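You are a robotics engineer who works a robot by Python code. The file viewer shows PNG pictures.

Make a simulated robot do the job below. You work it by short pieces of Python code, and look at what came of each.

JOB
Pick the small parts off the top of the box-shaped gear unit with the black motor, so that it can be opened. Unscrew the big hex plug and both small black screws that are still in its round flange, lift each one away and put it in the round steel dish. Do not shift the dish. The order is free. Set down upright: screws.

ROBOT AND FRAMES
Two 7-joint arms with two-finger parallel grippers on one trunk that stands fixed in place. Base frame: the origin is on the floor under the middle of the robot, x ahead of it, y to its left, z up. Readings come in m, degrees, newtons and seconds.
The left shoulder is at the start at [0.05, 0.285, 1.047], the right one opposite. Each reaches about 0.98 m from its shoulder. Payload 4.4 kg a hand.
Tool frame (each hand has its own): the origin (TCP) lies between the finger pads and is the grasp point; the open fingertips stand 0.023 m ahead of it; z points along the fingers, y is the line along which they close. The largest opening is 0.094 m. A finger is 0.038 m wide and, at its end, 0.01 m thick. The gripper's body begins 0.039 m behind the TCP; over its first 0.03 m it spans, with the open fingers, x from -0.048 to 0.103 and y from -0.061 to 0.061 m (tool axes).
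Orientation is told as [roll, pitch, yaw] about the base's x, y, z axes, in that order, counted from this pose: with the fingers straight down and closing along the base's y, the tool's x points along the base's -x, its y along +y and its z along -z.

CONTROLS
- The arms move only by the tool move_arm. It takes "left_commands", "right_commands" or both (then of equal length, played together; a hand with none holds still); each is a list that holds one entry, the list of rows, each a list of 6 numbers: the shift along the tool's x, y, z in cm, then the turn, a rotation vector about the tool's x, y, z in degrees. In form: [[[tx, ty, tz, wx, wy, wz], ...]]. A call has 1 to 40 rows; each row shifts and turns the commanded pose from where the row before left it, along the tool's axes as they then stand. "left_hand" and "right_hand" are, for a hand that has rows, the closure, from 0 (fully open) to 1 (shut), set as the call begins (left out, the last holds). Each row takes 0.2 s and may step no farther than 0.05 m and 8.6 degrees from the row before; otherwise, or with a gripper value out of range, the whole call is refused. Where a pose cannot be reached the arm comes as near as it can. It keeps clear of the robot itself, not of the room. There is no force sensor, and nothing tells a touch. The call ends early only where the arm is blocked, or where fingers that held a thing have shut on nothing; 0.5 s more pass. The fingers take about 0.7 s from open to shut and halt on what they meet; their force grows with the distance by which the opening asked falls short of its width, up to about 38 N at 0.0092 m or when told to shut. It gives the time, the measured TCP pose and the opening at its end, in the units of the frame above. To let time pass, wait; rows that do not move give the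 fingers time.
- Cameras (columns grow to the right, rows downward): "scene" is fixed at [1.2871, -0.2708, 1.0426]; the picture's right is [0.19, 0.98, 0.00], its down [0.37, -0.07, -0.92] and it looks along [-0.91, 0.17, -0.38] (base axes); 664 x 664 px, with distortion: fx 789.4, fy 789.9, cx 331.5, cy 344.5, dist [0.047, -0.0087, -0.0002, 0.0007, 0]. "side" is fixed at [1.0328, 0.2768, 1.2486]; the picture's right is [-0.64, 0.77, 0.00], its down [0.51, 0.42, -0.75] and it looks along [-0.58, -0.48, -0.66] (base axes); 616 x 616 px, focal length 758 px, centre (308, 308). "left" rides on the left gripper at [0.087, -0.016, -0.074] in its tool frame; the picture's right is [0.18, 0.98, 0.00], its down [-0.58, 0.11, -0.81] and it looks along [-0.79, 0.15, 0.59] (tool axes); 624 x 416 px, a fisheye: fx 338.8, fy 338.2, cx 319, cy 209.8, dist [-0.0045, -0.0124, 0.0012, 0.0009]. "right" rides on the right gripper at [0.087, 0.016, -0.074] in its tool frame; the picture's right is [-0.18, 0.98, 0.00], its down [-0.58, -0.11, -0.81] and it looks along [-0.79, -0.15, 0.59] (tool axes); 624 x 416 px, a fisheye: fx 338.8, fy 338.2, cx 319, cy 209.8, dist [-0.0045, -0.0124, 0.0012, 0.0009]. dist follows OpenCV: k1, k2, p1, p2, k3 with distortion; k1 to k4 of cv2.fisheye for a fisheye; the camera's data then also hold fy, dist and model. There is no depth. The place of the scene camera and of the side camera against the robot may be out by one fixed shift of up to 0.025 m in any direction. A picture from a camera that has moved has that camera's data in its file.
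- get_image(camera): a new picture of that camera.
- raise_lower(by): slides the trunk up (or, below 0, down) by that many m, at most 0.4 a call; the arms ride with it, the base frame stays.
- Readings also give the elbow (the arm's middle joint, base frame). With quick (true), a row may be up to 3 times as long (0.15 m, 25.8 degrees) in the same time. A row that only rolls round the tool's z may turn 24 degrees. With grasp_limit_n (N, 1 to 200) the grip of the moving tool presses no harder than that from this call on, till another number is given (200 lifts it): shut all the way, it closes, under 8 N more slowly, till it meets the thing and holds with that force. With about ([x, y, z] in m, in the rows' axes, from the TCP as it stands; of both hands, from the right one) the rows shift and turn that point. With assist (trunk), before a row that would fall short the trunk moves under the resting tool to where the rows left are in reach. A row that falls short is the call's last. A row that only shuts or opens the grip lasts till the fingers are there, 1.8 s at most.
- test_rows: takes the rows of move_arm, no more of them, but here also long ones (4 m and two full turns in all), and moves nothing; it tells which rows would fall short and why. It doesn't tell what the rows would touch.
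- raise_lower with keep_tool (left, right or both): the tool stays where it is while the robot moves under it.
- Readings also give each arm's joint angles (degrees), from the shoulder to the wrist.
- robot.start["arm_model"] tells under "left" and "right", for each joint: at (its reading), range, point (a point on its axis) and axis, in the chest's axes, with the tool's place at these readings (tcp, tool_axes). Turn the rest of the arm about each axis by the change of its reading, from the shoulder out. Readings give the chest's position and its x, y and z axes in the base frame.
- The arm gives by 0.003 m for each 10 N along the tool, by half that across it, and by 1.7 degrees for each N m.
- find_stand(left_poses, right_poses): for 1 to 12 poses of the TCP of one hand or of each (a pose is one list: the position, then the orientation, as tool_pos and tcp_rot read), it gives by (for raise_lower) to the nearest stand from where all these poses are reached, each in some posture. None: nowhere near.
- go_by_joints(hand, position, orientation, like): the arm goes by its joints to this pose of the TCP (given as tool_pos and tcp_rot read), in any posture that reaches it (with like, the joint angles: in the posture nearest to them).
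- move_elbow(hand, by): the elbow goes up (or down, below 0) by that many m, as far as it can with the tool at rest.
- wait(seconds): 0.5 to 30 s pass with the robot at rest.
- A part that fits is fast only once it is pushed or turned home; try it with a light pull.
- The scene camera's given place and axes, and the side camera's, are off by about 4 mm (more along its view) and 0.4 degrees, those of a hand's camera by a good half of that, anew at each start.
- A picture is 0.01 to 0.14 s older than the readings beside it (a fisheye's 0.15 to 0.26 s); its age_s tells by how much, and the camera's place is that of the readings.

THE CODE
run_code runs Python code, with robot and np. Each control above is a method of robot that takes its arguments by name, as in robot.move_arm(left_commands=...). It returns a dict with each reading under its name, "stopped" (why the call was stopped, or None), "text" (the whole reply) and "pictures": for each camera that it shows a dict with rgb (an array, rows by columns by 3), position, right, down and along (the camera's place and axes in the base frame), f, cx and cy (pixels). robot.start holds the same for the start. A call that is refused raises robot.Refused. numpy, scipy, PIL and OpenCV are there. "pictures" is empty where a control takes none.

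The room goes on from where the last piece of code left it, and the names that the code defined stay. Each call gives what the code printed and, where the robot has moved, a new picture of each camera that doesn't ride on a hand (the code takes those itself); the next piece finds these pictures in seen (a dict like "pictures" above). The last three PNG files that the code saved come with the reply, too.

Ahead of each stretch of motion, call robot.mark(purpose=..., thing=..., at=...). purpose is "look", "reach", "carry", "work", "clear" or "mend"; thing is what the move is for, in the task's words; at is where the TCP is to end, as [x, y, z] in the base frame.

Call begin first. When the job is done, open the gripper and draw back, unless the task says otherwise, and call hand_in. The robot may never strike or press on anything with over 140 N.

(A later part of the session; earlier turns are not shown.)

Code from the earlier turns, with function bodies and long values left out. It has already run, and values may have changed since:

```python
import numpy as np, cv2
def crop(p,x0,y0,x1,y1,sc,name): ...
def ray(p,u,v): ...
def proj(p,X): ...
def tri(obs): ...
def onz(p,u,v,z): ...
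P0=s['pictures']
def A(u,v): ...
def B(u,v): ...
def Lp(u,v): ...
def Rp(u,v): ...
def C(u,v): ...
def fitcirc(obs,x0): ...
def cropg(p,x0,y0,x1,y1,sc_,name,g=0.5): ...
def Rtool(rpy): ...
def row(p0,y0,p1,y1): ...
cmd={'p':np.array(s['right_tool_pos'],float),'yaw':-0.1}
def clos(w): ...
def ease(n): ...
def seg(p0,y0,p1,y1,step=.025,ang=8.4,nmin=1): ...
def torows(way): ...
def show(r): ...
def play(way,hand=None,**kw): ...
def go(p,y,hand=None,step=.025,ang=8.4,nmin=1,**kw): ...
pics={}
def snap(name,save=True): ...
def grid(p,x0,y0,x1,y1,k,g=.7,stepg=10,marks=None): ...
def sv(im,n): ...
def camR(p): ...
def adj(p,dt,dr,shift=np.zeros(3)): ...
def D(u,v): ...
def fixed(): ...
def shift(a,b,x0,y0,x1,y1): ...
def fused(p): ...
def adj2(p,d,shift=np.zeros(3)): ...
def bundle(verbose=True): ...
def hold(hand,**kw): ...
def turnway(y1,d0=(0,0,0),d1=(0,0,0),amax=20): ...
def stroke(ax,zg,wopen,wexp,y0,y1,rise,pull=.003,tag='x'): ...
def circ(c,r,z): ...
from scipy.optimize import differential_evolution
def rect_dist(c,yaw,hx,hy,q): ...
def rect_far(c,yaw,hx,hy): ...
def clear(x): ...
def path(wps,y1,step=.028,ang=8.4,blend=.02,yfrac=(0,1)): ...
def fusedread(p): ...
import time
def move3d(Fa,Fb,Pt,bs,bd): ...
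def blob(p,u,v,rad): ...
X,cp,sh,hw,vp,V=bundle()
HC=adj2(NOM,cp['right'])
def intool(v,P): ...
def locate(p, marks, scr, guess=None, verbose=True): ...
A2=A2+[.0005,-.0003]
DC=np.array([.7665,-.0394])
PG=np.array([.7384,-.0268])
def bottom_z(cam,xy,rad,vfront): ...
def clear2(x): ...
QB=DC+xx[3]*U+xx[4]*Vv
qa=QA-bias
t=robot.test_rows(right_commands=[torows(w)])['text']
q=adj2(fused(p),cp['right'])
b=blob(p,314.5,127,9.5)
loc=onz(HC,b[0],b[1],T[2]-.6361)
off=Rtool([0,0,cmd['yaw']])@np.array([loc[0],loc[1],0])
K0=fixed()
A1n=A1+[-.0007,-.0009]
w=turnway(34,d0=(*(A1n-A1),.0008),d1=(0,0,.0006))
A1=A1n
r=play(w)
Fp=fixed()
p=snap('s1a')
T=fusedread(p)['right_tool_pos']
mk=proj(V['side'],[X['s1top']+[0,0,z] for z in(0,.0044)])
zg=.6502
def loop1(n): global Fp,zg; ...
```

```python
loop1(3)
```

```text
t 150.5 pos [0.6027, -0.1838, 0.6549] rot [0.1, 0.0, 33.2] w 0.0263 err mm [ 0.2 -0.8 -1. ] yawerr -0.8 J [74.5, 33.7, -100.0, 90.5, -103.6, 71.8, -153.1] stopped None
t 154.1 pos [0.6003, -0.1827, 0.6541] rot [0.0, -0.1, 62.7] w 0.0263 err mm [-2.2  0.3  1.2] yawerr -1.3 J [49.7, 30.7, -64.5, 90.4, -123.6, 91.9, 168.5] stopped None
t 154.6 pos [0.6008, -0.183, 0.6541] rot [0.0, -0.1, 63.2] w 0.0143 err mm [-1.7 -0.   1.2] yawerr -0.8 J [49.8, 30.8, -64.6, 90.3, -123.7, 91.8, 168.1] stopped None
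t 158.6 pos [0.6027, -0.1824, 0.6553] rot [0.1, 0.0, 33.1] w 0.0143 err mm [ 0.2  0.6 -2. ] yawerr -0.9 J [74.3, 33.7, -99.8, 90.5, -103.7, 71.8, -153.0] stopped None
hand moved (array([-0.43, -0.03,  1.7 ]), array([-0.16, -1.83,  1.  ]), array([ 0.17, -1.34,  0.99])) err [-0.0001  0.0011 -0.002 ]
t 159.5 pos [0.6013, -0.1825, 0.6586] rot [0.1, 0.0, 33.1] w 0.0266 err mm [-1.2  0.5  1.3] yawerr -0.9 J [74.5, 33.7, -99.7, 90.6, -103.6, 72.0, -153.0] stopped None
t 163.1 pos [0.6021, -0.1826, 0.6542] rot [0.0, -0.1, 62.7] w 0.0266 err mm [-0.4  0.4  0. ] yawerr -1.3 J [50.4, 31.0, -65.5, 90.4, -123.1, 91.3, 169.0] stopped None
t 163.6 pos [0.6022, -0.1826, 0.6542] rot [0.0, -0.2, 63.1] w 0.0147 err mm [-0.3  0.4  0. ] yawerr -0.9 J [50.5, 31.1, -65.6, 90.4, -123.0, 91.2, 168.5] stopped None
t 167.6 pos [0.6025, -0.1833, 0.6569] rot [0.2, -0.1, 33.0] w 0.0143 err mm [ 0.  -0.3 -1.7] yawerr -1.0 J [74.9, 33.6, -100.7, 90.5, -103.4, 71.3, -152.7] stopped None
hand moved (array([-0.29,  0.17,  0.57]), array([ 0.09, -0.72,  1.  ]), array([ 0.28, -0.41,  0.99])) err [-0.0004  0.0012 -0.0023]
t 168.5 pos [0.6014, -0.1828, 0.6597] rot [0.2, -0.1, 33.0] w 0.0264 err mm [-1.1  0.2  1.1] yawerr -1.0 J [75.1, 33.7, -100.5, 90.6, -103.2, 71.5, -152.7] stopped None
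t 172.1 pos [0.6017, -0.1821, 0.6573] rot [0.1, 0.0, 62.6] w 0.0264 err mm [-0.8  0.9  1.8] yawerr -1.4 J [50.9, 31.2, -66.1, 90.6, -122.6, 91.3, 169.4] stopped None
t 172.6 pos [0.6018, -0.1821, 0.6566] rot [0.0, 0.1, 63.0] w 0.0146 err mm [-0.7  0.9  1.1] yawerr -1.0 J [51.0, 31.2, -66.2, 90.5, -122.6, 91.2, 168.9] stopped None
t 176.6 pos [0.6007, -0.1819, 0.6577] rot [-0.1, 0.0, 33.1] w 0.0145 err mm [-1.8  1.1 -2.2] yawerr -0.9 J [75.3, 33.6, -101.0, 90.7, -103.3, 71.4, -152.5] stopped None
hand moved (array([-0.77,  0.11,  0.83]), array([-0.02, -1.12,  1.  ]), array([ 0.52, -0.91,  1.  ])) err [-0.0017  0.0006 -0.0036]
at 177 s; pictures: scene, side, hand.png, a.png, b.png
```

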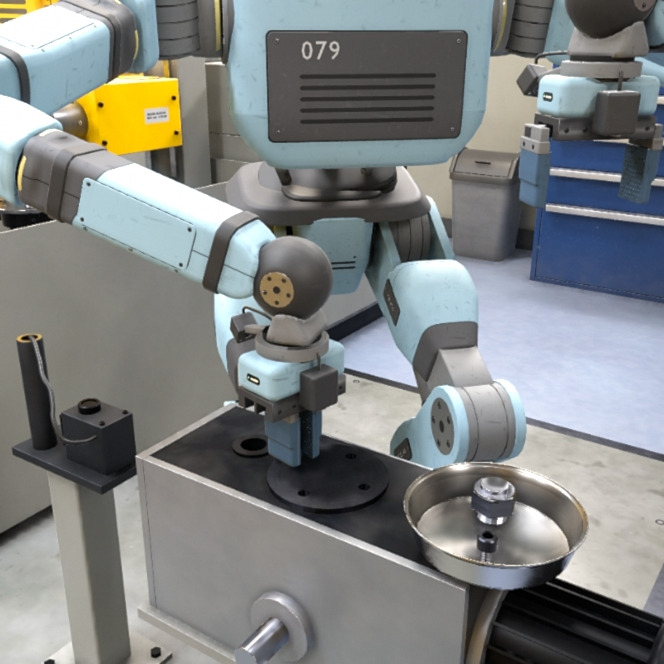

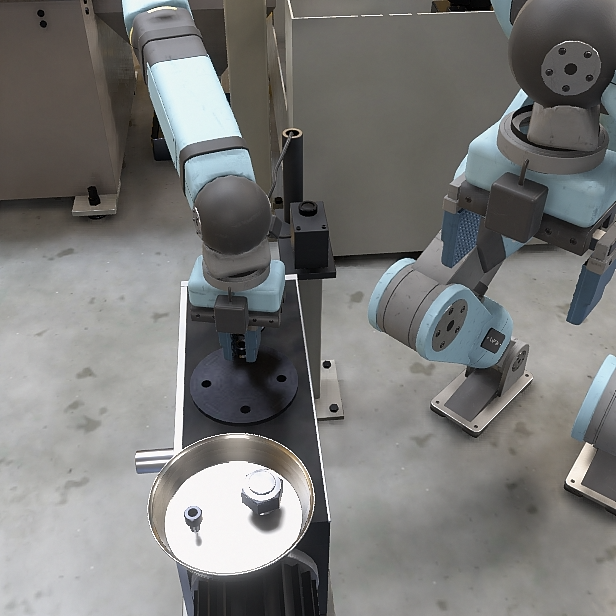

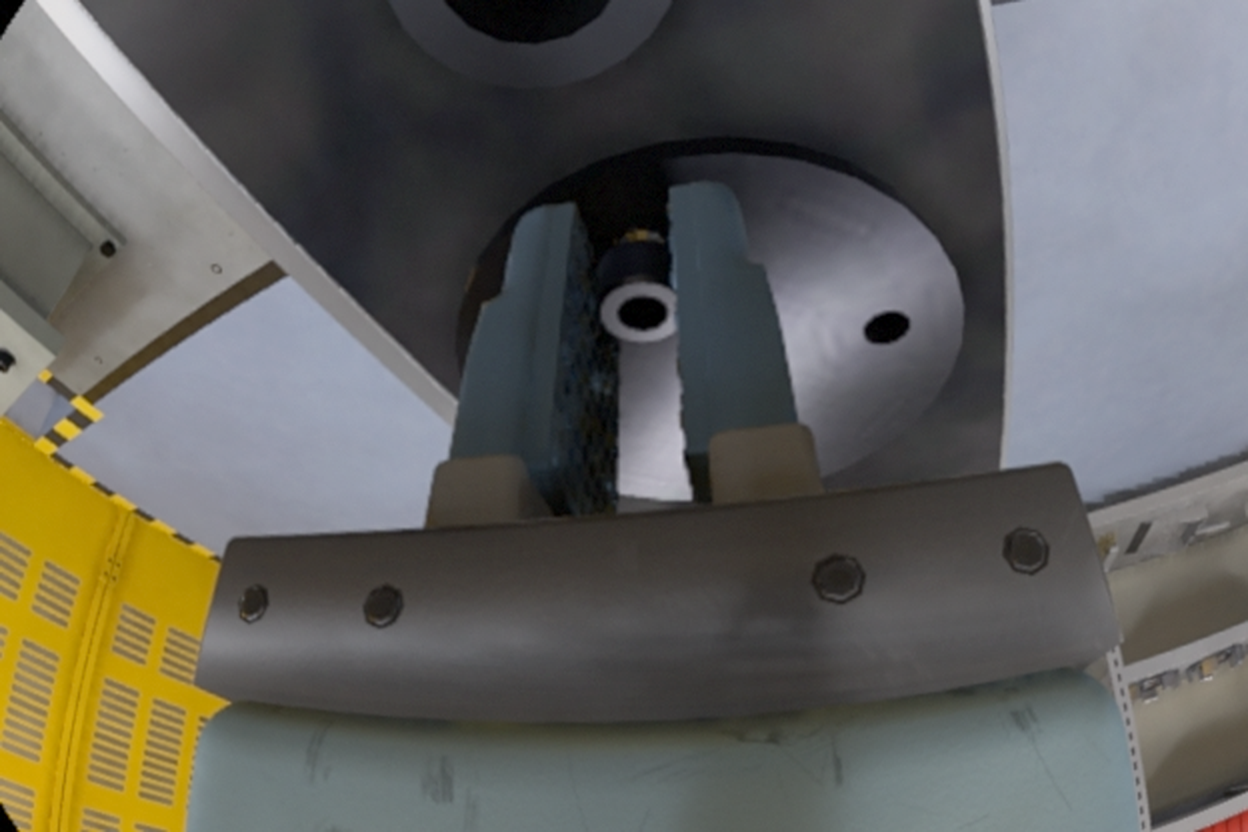

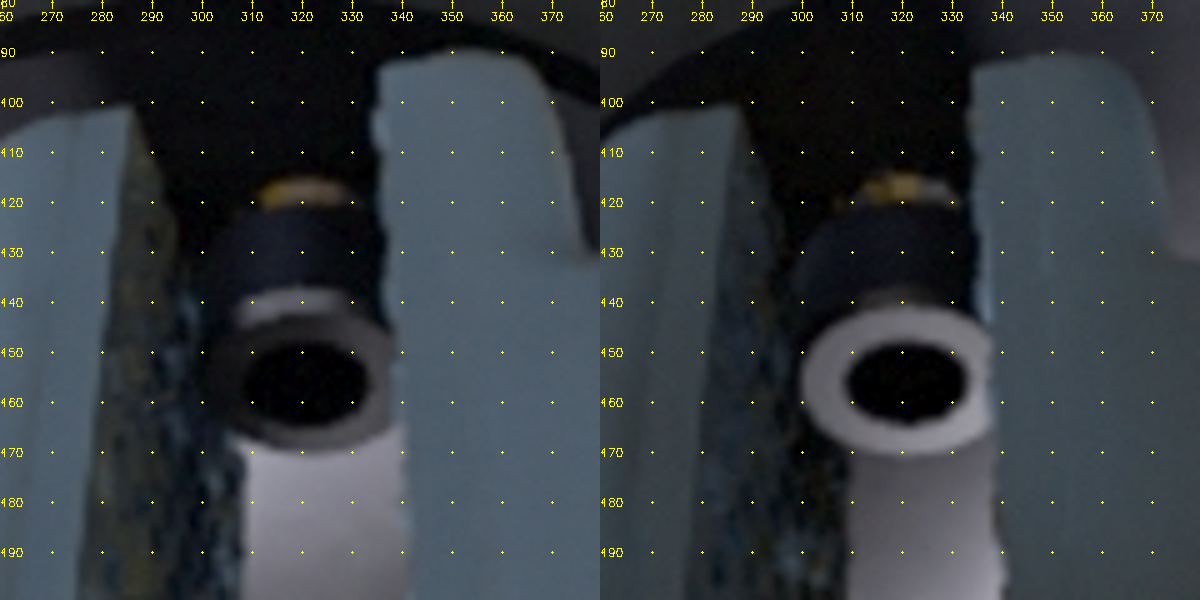

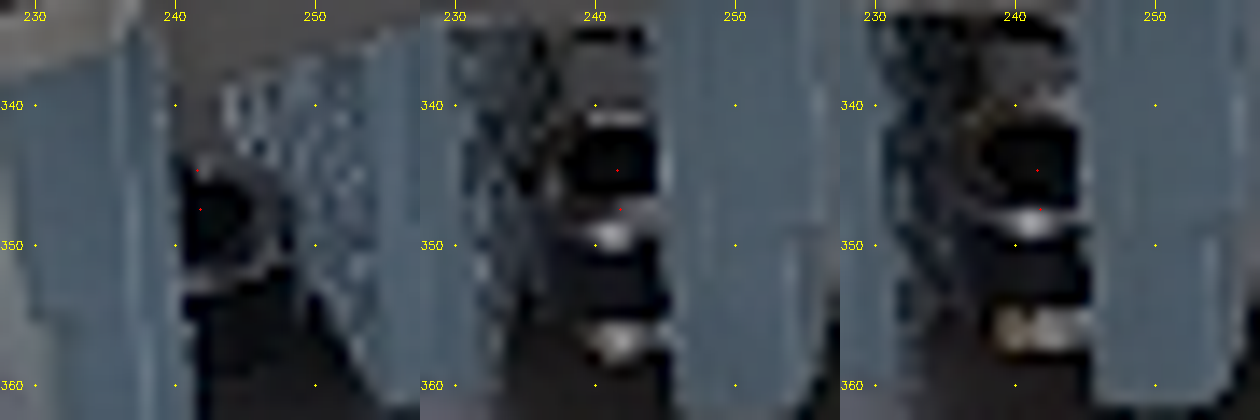

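```python
loop1(2)
```

```text
t 177.5 pos [0.603, -0.1827, 0.6603] rot [-0.1, 0.0, 33.1] w 0.0264 err mm [0.5 0.3 0.4] yawerr -0.9 J [75.5, 33.7, -100.9, 90.8, -103.1, 71.6, -152.5] stopped None
t 181.1 pos [0.6016, -0.1826, 0.6569] rot [0.2, -0.1, 62.6] w 0.0264 err mm [-0.9  0.4  0. ] yawerr -1.4 J [51.3, 31.4, -66.4, 90.6, -122.0, 91.0, 169.3] stopped None
t 181.8 pos [0.6015, -0.1825, 0.6569] rot [0.2, 0.0, 62.6] w 0.0148 err mm [-1.   0.5  0. ] yawerr -1.4 J [51.3, 31.4, -66.4, 90.6, -122.0, 91.0, 169.3] stopped None
t 185.9 pos [0.6017, -0.1828, 0.6597] rot [0.1, -0.1, 32.9] w 0.0145 err mm [-0.8  0.2 -1.6] yawerr -1.1 J [75.2, 33.7, -100.6, 90.9, -103.3, 71.6, -152.5] stopped None
hand moved (array([-0.35,  0.15,  1.7 ]), array([ 0.03, -1.81,  1.  ]), array([ 0.24, -1.24,  0.99])) err [-0.0009  0.0007 -0.0017]
t 186.8 pos [0.6015, -0.1829, 0.6621] rot [0.1, -0.1, 32.9] w 0.0265 err mm [-1.   0.1  0.8] yawerr -1.1 J [75.4, 33.8, -100.5, 91.0, -103.2, 71.8, -152.5] stopped None
t 190.4 pos [0.6009, -0.1818, 0.659] rot [-0.1, -0.2, 62.5] w 0.0265 err mm [-1.6  1.2  0.8] yawerr -1.5 J [51.8, 31.7, -67.2, 90.9, -121.8, 90.5, 169.9] stopped None
t 190.9 pos [0.6008, -0.1832, 0.659] rot [-0.1, -0.3, 62.4] w 0.0145 err mm [-1.7 -0.2  0.8] yawerr -1.6 J [51.8, 31.7, -67.2, 90.8, -121.8, 90.5, 169.8] stopped None
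t 195.0 pos [0.6011, -0.1827, 0.6615] rot [0.1, 0.1, 33.0] w 0.0145 err mm [-1.4  0.3 -1.1] yawerr -1.0 J [75.8, 33.6, -101.1, 90.9, -102.8, 71.6, -152.5] stopped None
hand moved (array([-0.56,  0.35,  2.72]), array([ 0.22, -2.82,  1.  ]), array([ 0.45, -2.04,  0.99])) err [-0.0016  0.001  -0.001 ]
at 195 s; pictures: scene, side, hand.png, a.png, b.png
```

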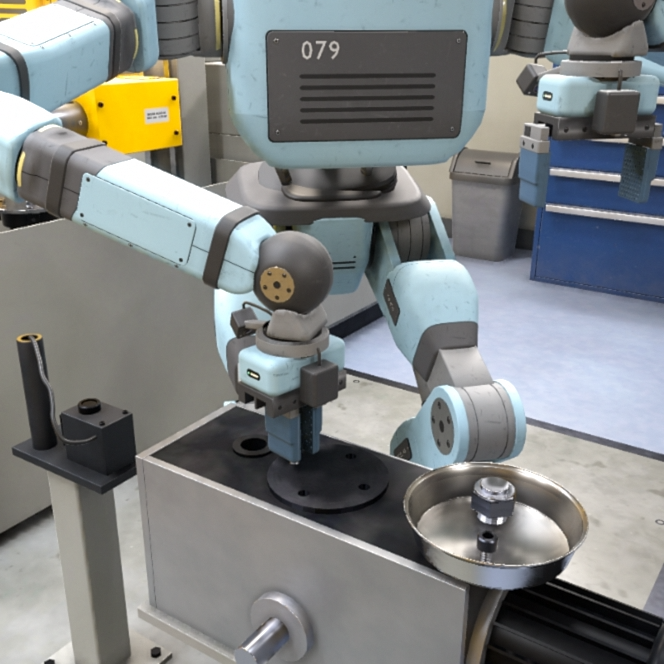

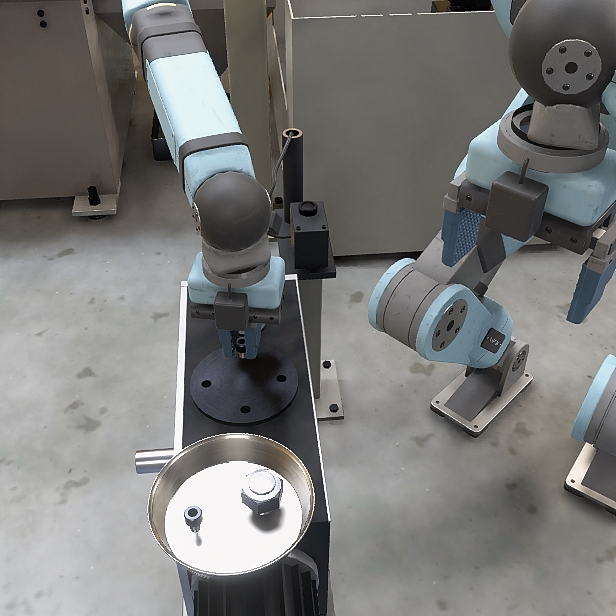

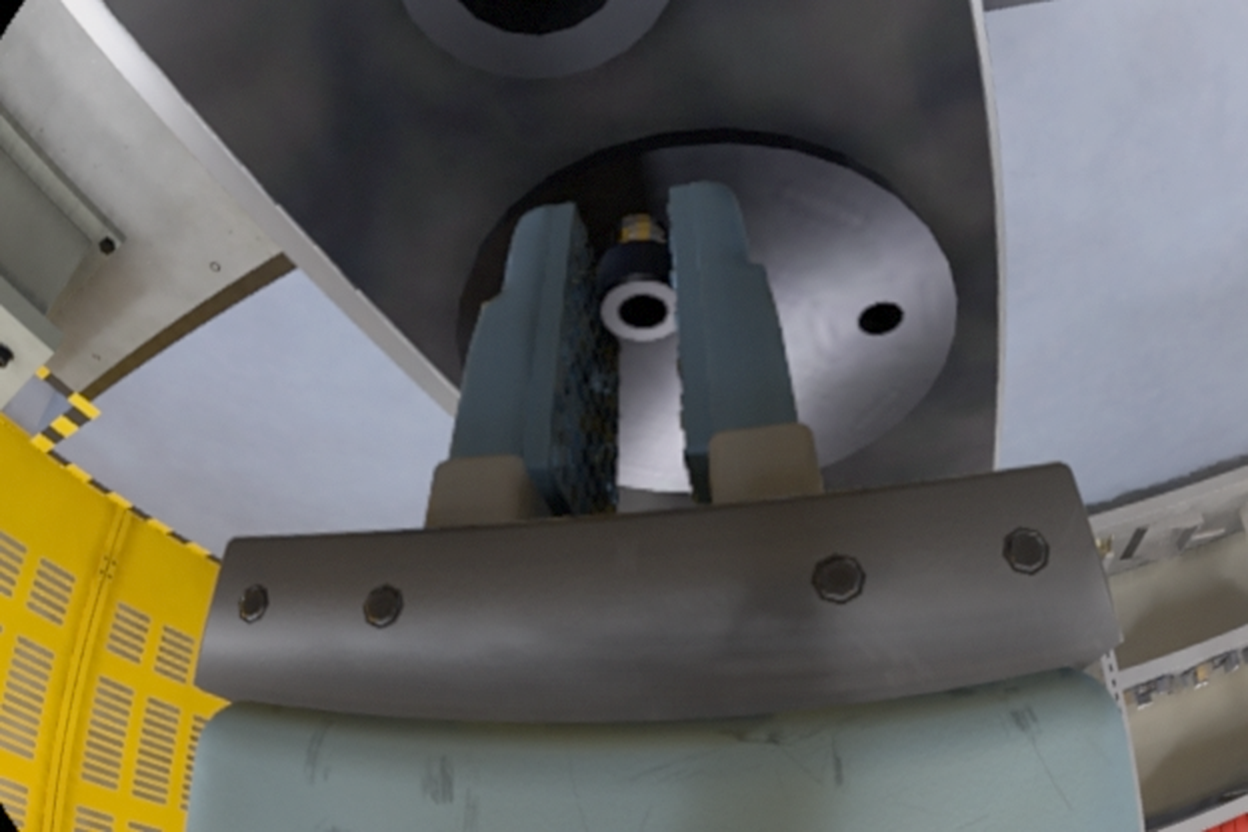

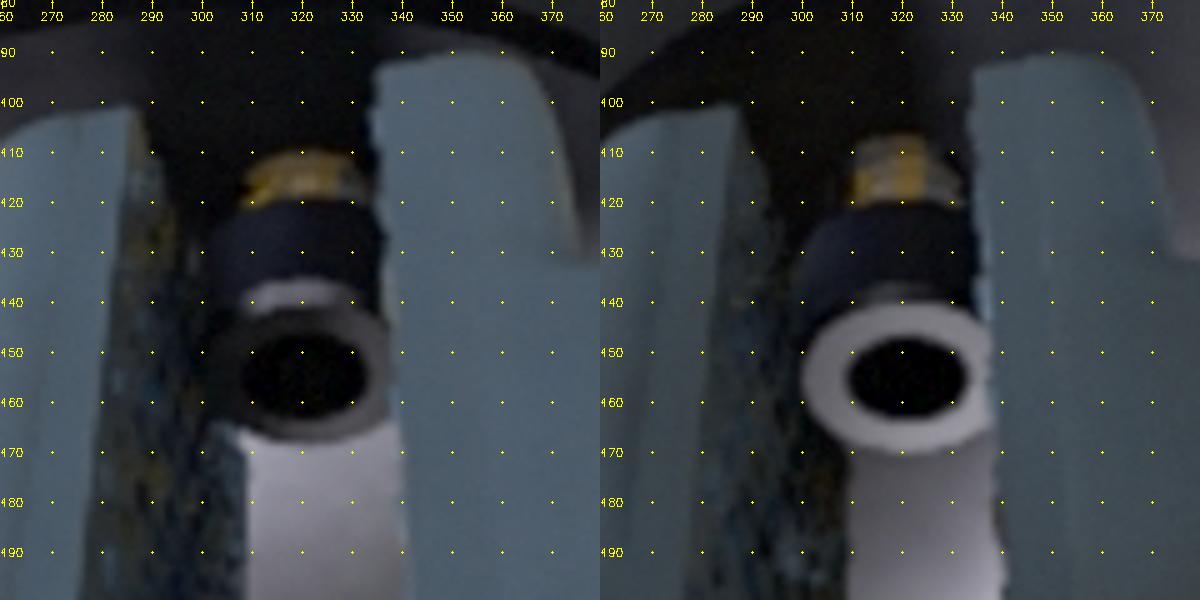

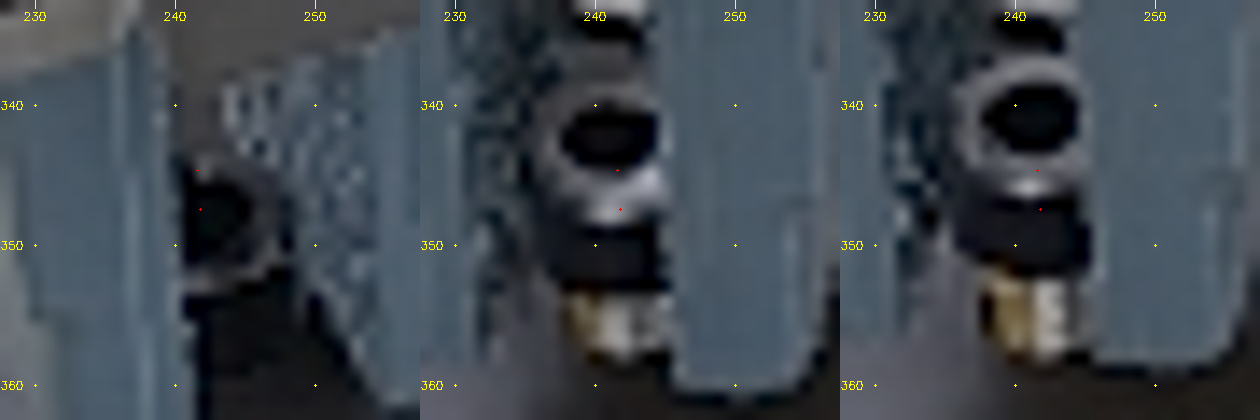

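```python
robot.mark(purpose='carry',thing='small black screw farther from the dish',at=[*QB,.672])
A1=A1+[-.0007,.0003]
r=go([*A1,cmd['p'][2]+.004],34,step=.002)
Fn=fixed();p=snap('s1l')
d=move3d(Fp,Fn,np.array([*A1,.71]),(243,346,335,404),(186,268,280,326));print(d,shift(pics['s1rb'],p,303,120,335,168))
if d[0][2]>3 and not r['stopped']:
    r=go([*A1,.700],34,step=.013)
    time.sleep(.3);Fn=fixed();p=snap('s1l')
sv(np.hstack([grid(pics['s2c'],260,80,380,200,5),grid(p,260,80,380,200,5)]),'a.png')
print('first screw in dish',tri([(V['scene'],487.3,535),(V['side'],192.7,513)]))
sv(np.hstack([grid(Fn['scene'],465,515,515,570,10),grid(Fn['side'],170,490,220,545,10,g=1.2)]),'b.png')
```

```text
t 196.0 pos [0.6009, -0.1812, 0.6662] rot [0.1, 0.0, 32.7] w 0.0145 err mm [-0.9  1.5 -0.4] yawerr -1.3 J [76.1, 33.8, -100.8, 91.4, -102.6, 71.9, -152.1] stopped None
(array([-0.7 ,  0.68,  4.95]), array([ 0.48, -5.01,  1.  ]), array([ 0.65, -3.52,  0.99])) [-0.03 -0.01  1.  ]
t 197.1 pos [0.6011, -0.1837, 0.6997] rot [0.1, 0.0, 32.6] w 0.0145 err mm [-0.7 -1.  -0.3] yawerr -1.4 J [78.4, 35.1, -99.6, 93.8, -100.8, 74.5, -151.7] stopped None
first screw in dish (array([ 0.7984, -0.0561,  0.6584]), [np.float64(0.7), np.float64(0.7)])
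at 197 s; pictures: scene, side, hand.png, a.png, b.png
```

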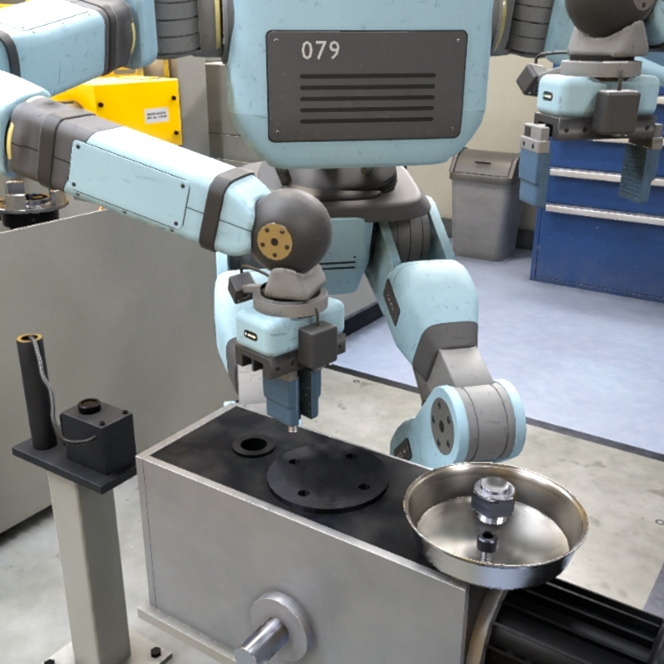

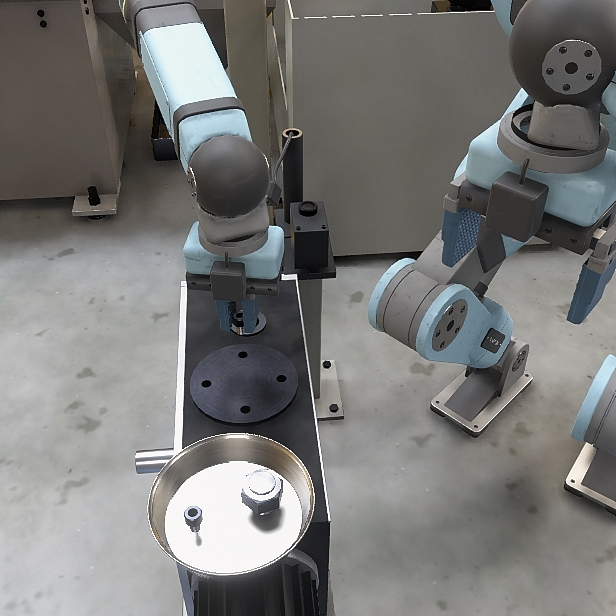

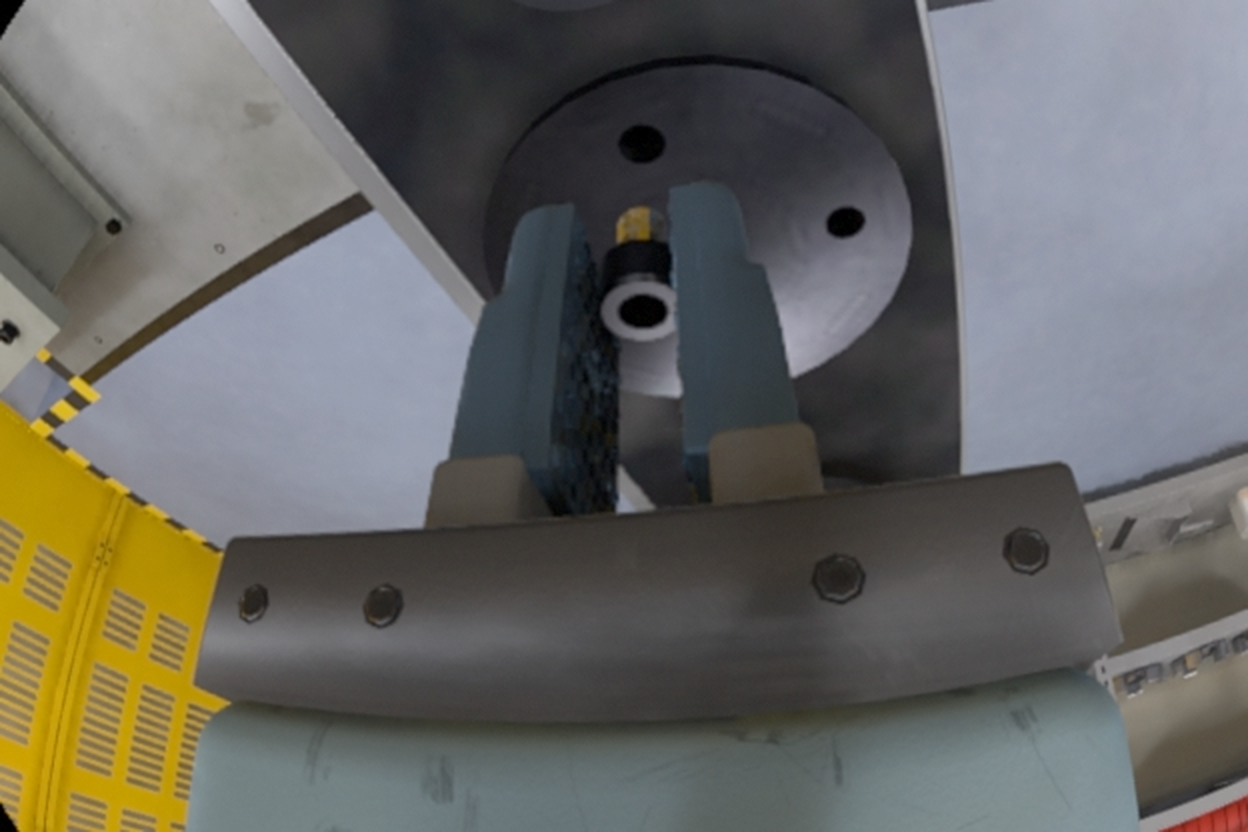

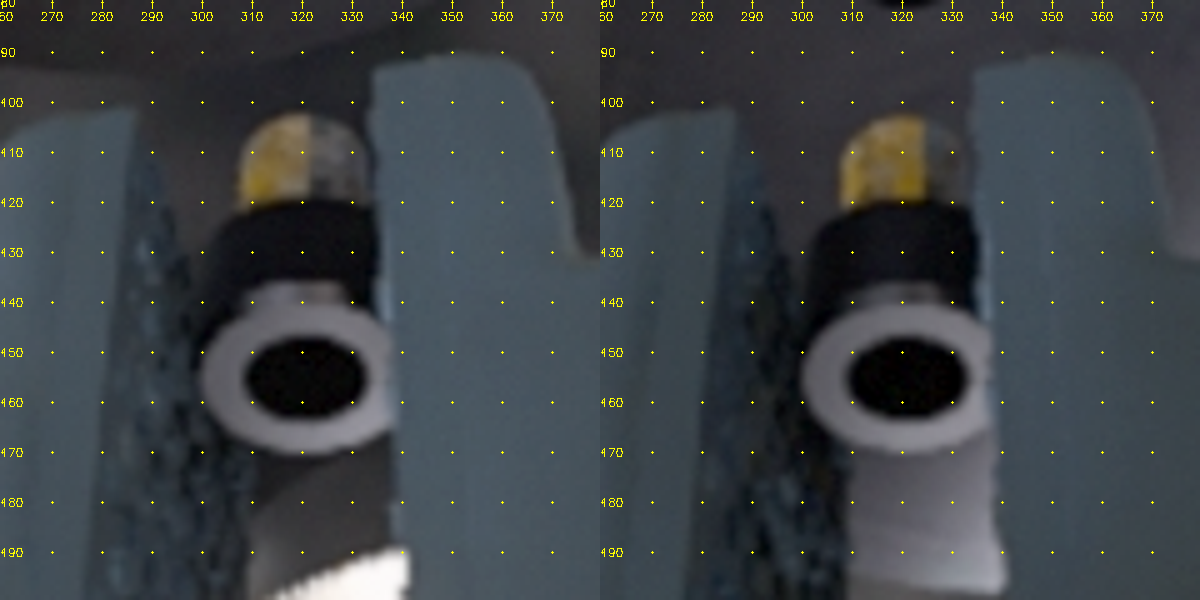

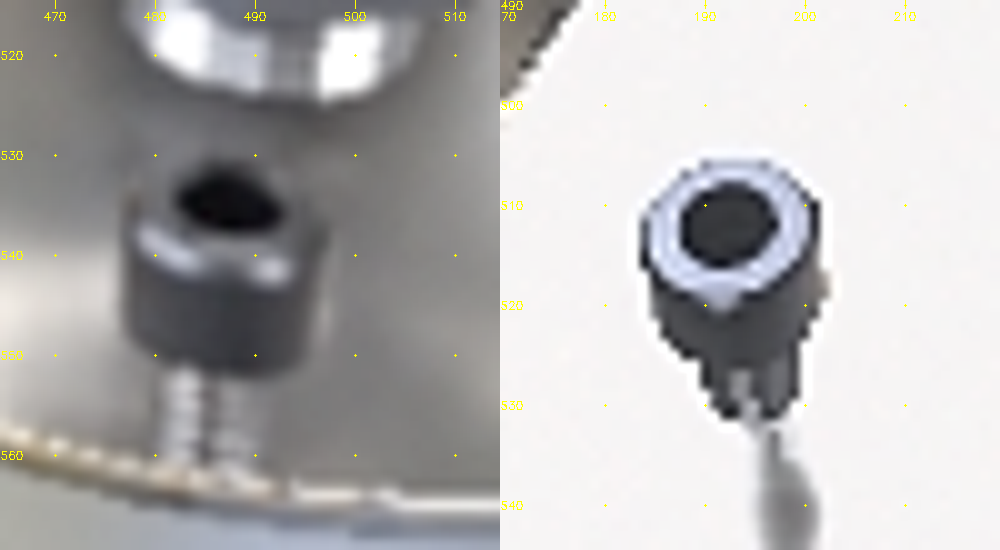

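```python
SA=np.array([.798,-.0563])
def clear3(x):
    c=x[:2]-DC
    return np.array([.068-rect_far(c,x[2],.0185,.0228),rect_dist(c,x[2],.019,.0245,PG-DC)-.0195,rect_dist(c,x[2],.019,.0238,SA-DC)-.008-.001])
res=differential_evolution(lambda x:-clear3(x).min(),[(.74,.78),(-.085,-.05),(-80,34)],seed=2,tol=1e-4);print(res.x,clear3(res.x))
QB=res.x[:2];yb=float(res.x[2])+1.3
qb=QB-np.array([.0003,-.0005])
assert clear3(res.x).min()>.0065
w=path([[*(A1+(qb-A1)*.3),.717],[*qb,.716],[*qb,.677]],yb,yfrac=(0,.7),step=.024,blend=.016);print(len(w))
t=robot.test_rows(right_commands=[torows(w+[(np.array([*qb,.669]),yb)])])['text'];print(t)
if 'every row' in t:
    robot.mark(purpose='carry',thing='small black screw farther from the dish',at=[*qb,.6715])
    r=play(w)
    time.sleep(.4);M1=fixed();p=snap('s1d')
    T=fusedread(p)['right_tool_pos'];print(T)
    mk3=[T+[0,0,-z] for z in(.0137,.0388)]+[[*T[:2],.633]]
    sv(grid(M1['scene'],400,470,510,570,9,marks=proj(V['scene'],mk3)),'a.png')
```

```text
[  0.7589  -0.0695 -71.7719] [0.0084 0.0084 0.0084]
20
every row is in reach
t 201.5 pos [0.7606, -0.0716, 0.6776] rot [0.3, 0.2, -71.6] w 0.0145 err mm [ 2.  -2.6  0.6] yawerr -1.1 J [74.4, 6.6, -91.7, 46.5, -99.0, 76.5, -67.2] stopped None
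[ 0.7604 -0.0714  0.677 ]
at 201 s; pictures: scene, side, hand.png, a.png
```

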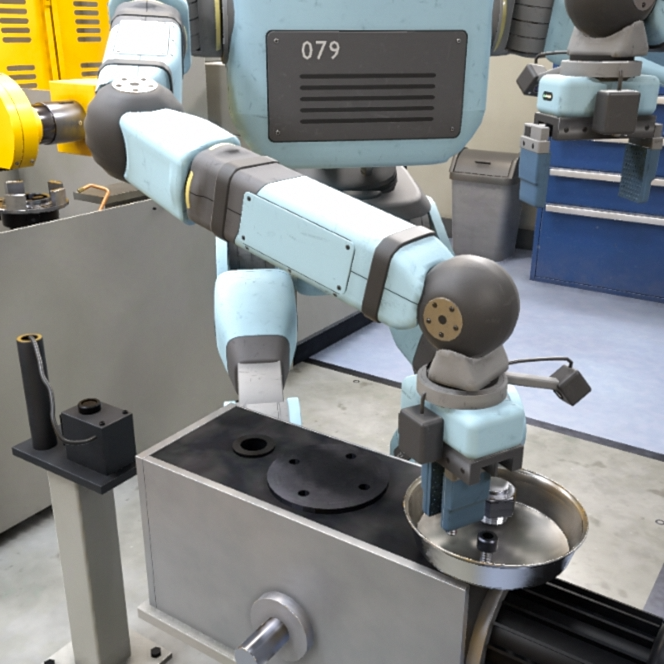

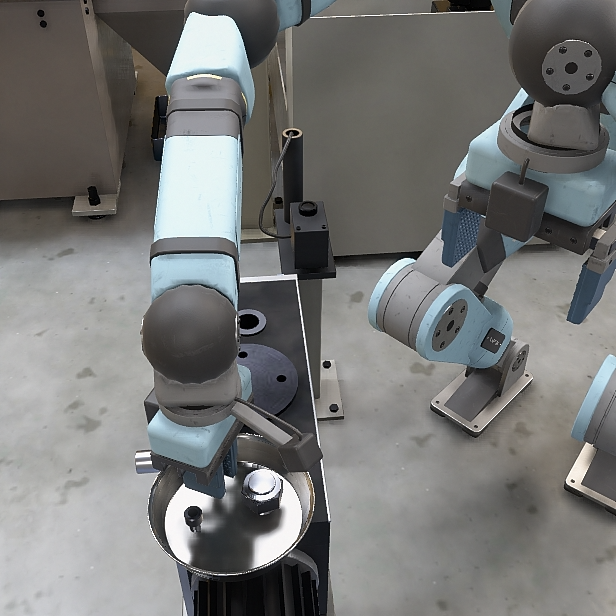

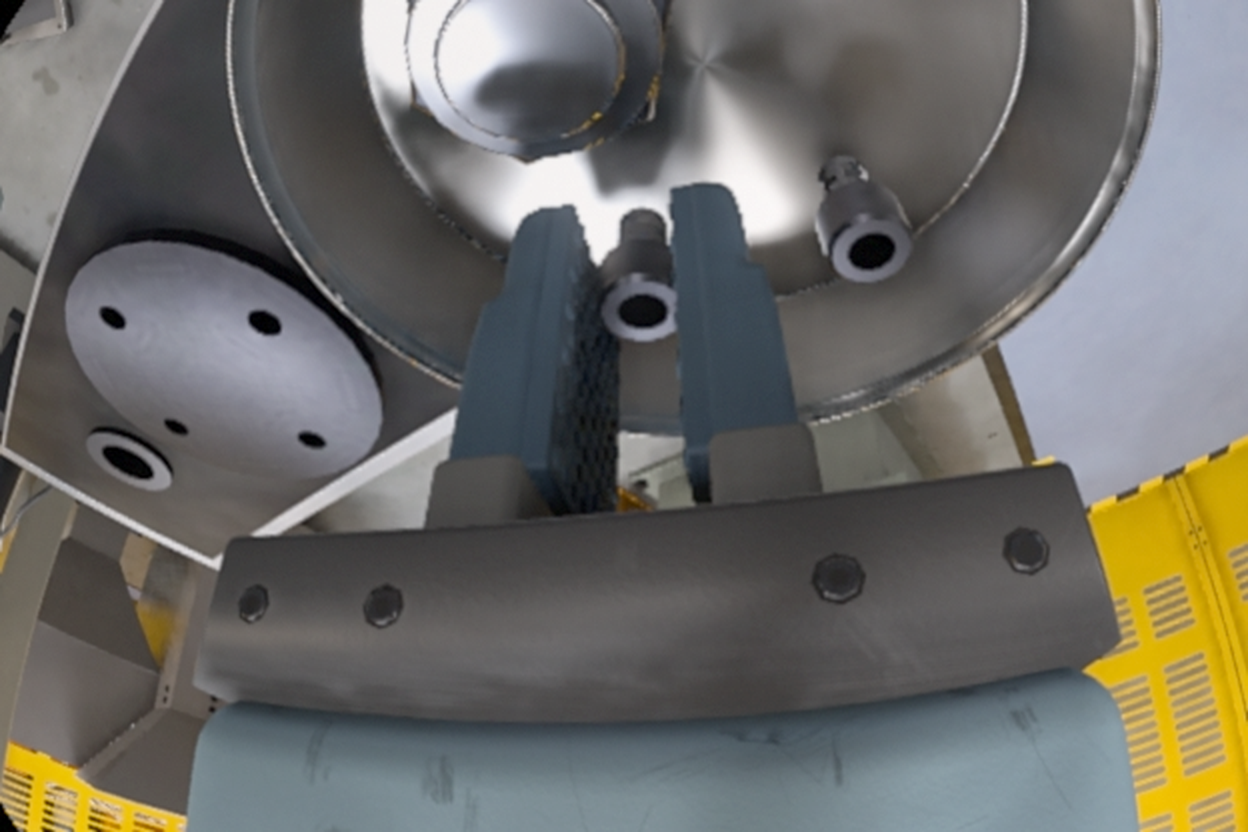

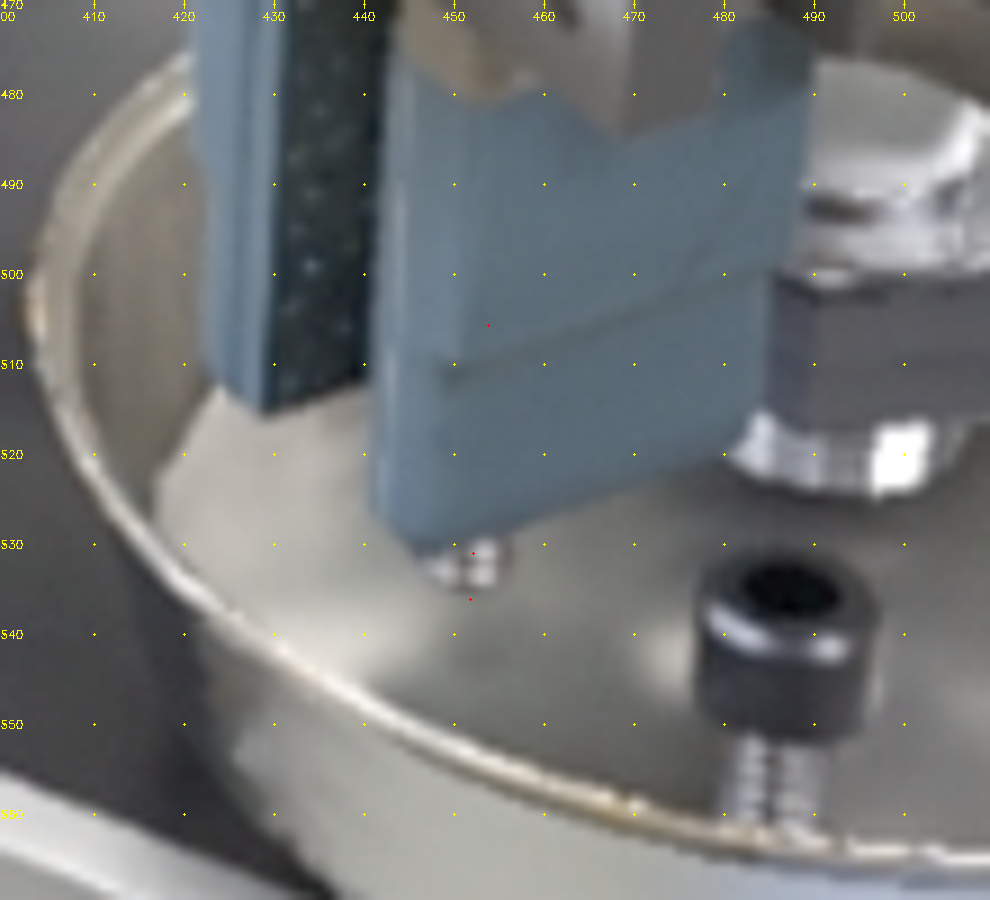

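```python
print(clear3(np.r_[T[:2],-71.6]),'end z',bottom_z(V['scene'],T[:2],.0047,535))
M1=fixed()
r=go(cmd['p']+[0,0,-.0058],cmd['yaw'],step=.002)
time.sleep(.4);M2=fixed();p=snap('s1e')
print('hand moved mm',move3d(M1,M2,np.array([.77,-.071,.73]),(402,400,520,465),(150,410,235,470)))
print('in hand',shift(pics['s1d'],p,303,120,335,168));T=fusedread(p)['right_tool_pos'];print(T,clear3(np.r_[T[:2],-71.6]))
sv(np.hstack([grid(M1['scene'],415,490,495,560,8),grid(M2['scene'],415,490,495,560,8)]),'a.png')
```

```text
[0.0071 0.0108 0.0076] end z 0.6375295427813222
t 202.3 pos [0.7616, -0.0712, 0.6741] rot [0.4, 0.1, -71.6] w 0.0145 err mm [ 3.  -2.2  2.9] yawerr -1.1 J [74.1, 6.3, -91.8, 45.9, -99.1, 76.1, -67.5] stopped None
hand moved mm (array([-0.1 ,  0.92, -4.04]), array([0.73, 4.32, 0.98]), array([1.27, 3.51, 0.99]))
in hand [-0.2  -0.07  1.  ]
[ 0.7609 -0.071   0.6742] [0.0077 0.0105 0.0071]
at 202 s; pictures: scene, side, hand.png, a.png
```

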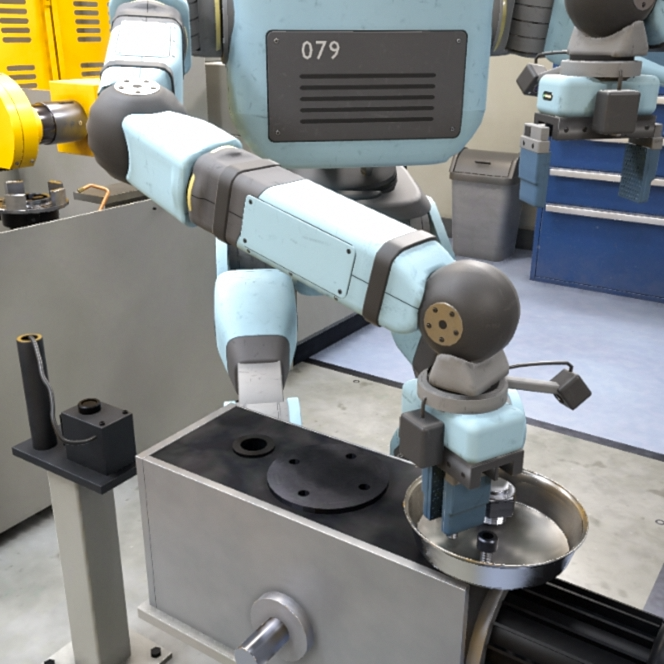

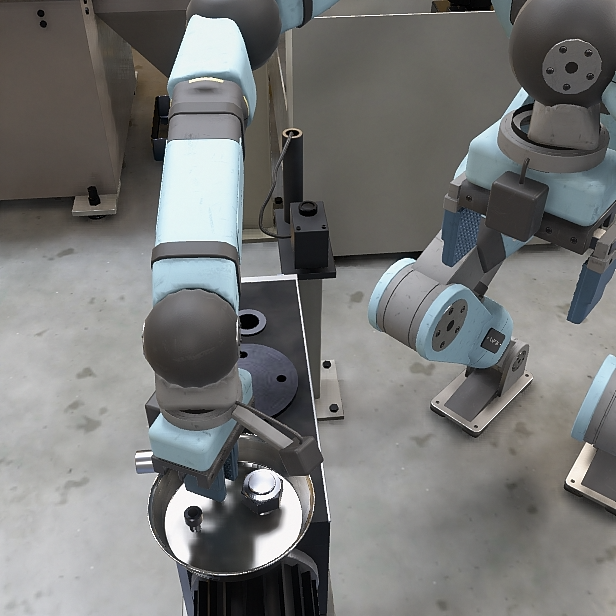

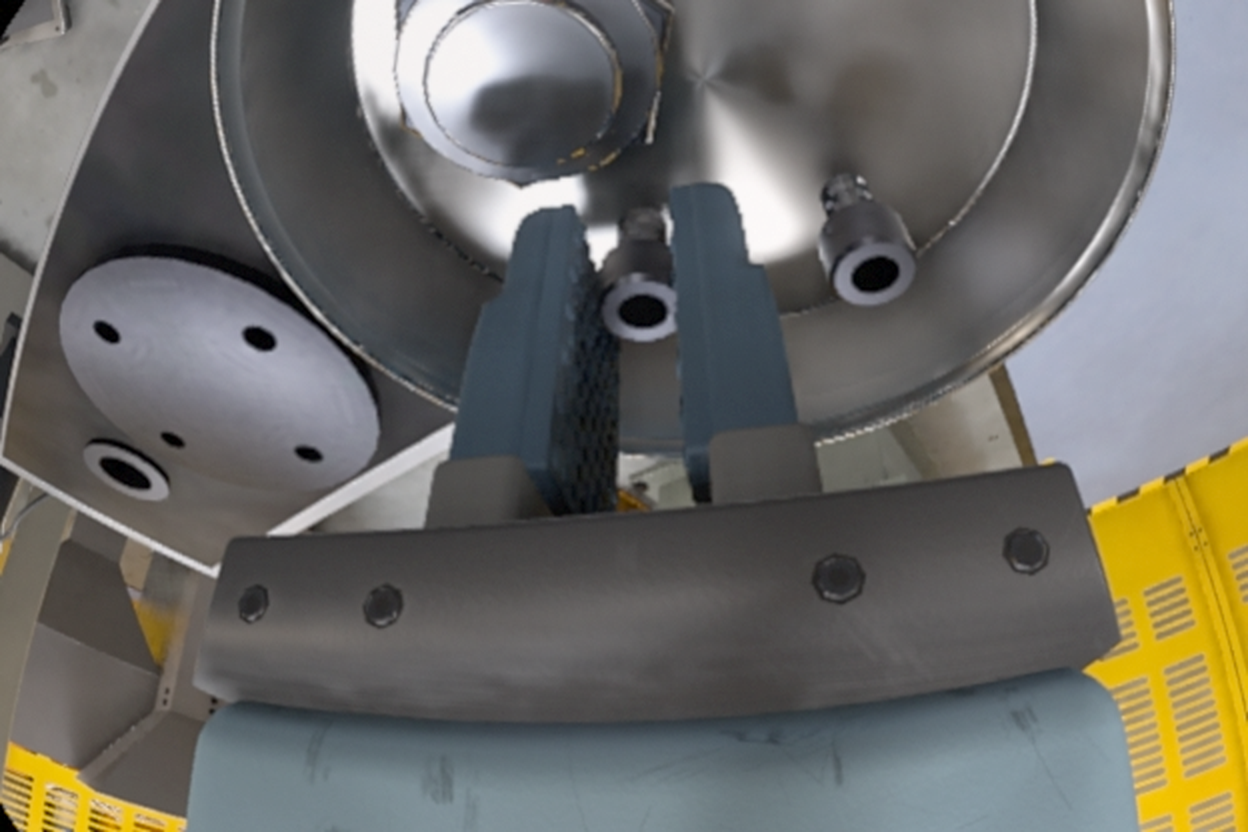

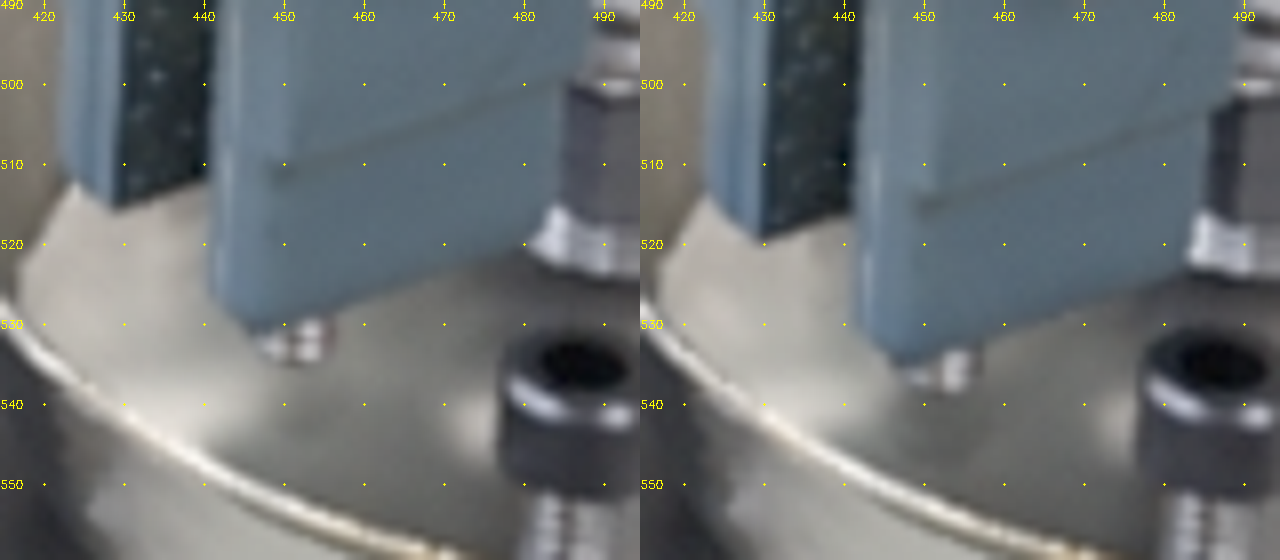

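```python
robot.mark(purpose='clear',thing='small black screw farther from the dish',at=[.66,-.24,.82])
r=hold(clos(.0255))
time.sleep(.3);M3=fixed();p=snap('s1f')
print('hand moved mm',move3d(M2,M3,np.array([.77,-.071,.73]),(402,400,520,455),(150,410,235,460)))
```

```text
t 203.2 pos [0.7611, -0.0711, 0.6718] rot [-0.1, 0.0, -71.6] w 0.0255 err mm [ 2.5 -2.1  0.6] yawerr -1.1 J [74.0, 6.0, -91.9, 45.3, -99.0, 76.4, -67.7] stopped None
hand moved mm (array([ 0.51,  0.26, -2.56]), array([0.34, 3.14, 1.  ]), array([0.06, 2.41, 0.99]))
at 203 s; pictures: scene, side, hand.png
```

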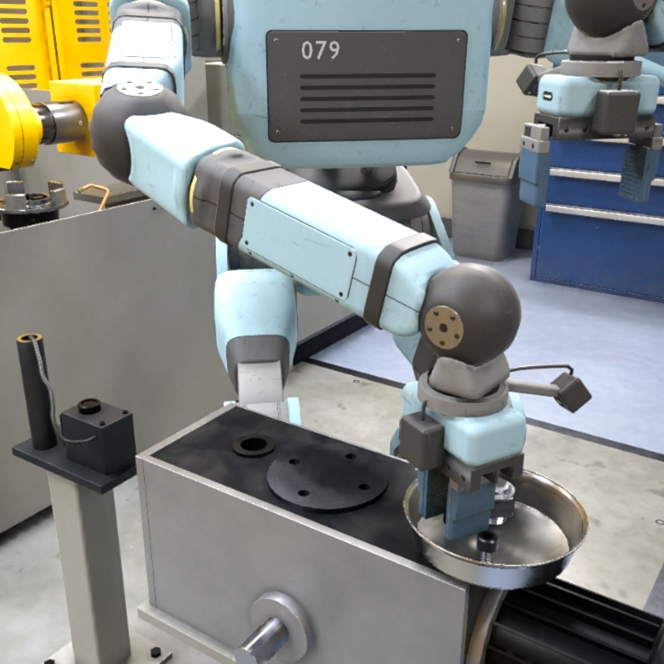

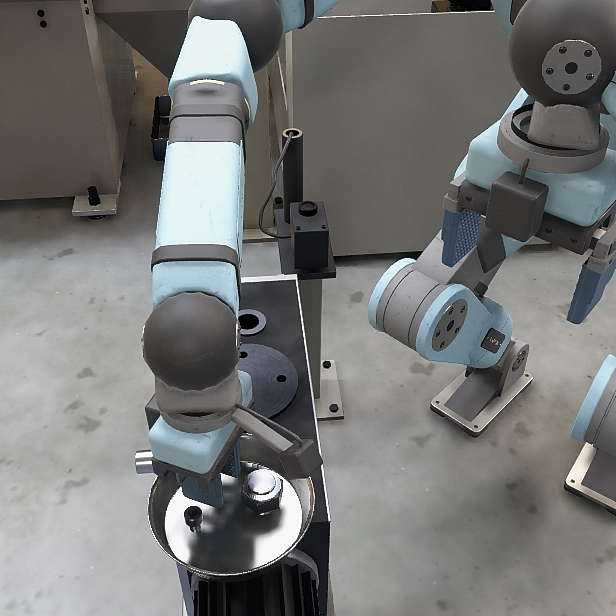

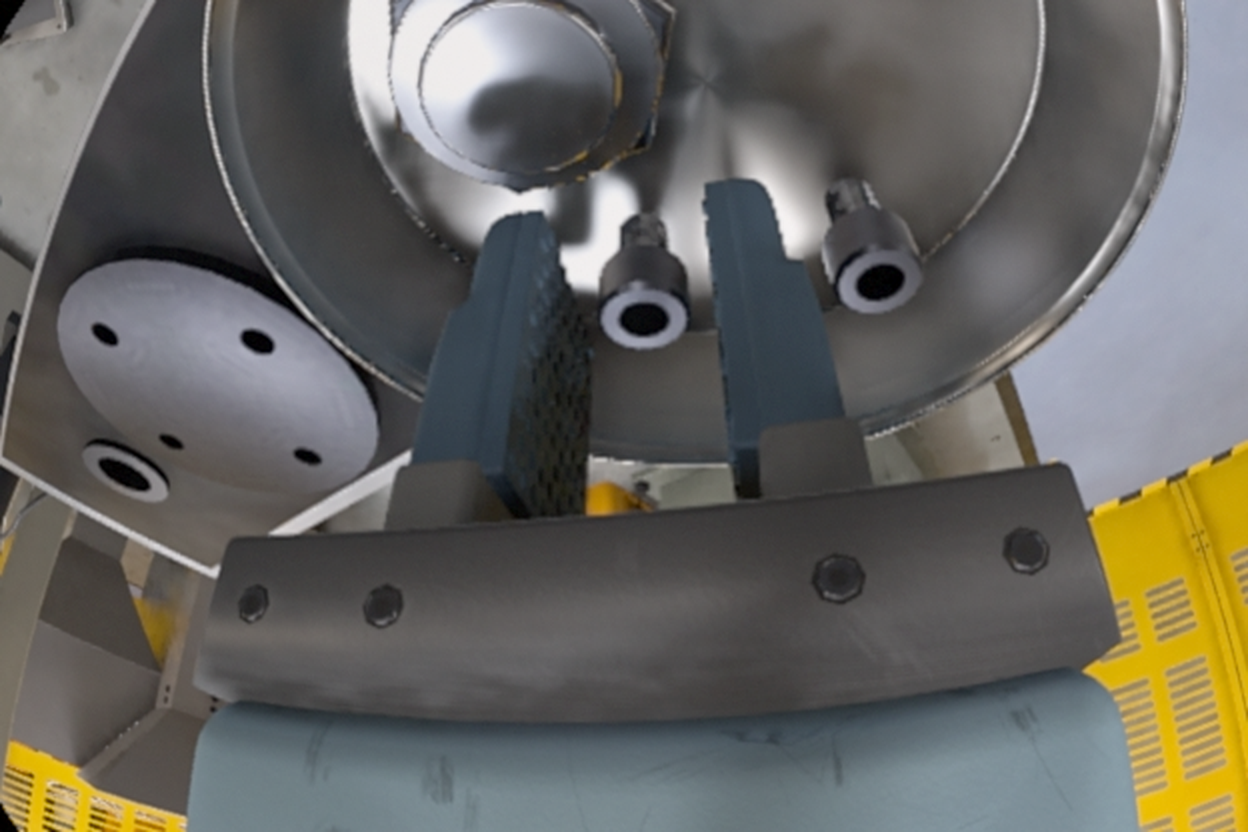

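```python
r=go([*qb,.710],cmd['yaw'],step=.010)
if not r['stopped']:
    r=play(path([[*qb,.735],[.66,-.24,.82]],cmd['yaw'],step=.04,blend=.03),hand=0.0)
time.sleep(1.0);E=fixed()
for nm,box in(('scene',(520,545,590,592)),('scene',(400,458,470,500)),('side',(145,430,335,470)),('side',(145,540,335,580))):
    print('dish',nm,shift(P0[nm],E[nm],*box))
sv(np.hstack([grid(E['scene'],395,450,595,600,4,stepg=50),grid(E['side'],135,428,325,578,4,g=1.1,stepg=50)]),'a.png')
```

```text
t 204.7 pos [0.7607, -0.0724, 0.7109] rot [0.0, 0.2, -71.7] w 0.0255 err mm [ 2.1 -3.4  0.9] yawerr -1.2 J [76.7, 7.7, -91.1, 49.1, -98.1, 79.2, -66.1] stopped None
t 207.2 pos [0.6576, -0.241, 0.8227] rot [0.0, 0.0, -72.1] w 0.094 err mm [-2.4 -1.   2.7] yawerr -1.6 J [83.7, 39.2, -89.5, 89.2, -94.8, 86.3, -57.8] stopped None
dish scene [-0.02 -0.    1.  ]
dish scene [-0.33 -0.06  0.76]
dish side [-0.05  0.    0.99]
dish side [ 0.06 -0.02  1.  ]
at 207 s; pictures: scene, side, a.png
```

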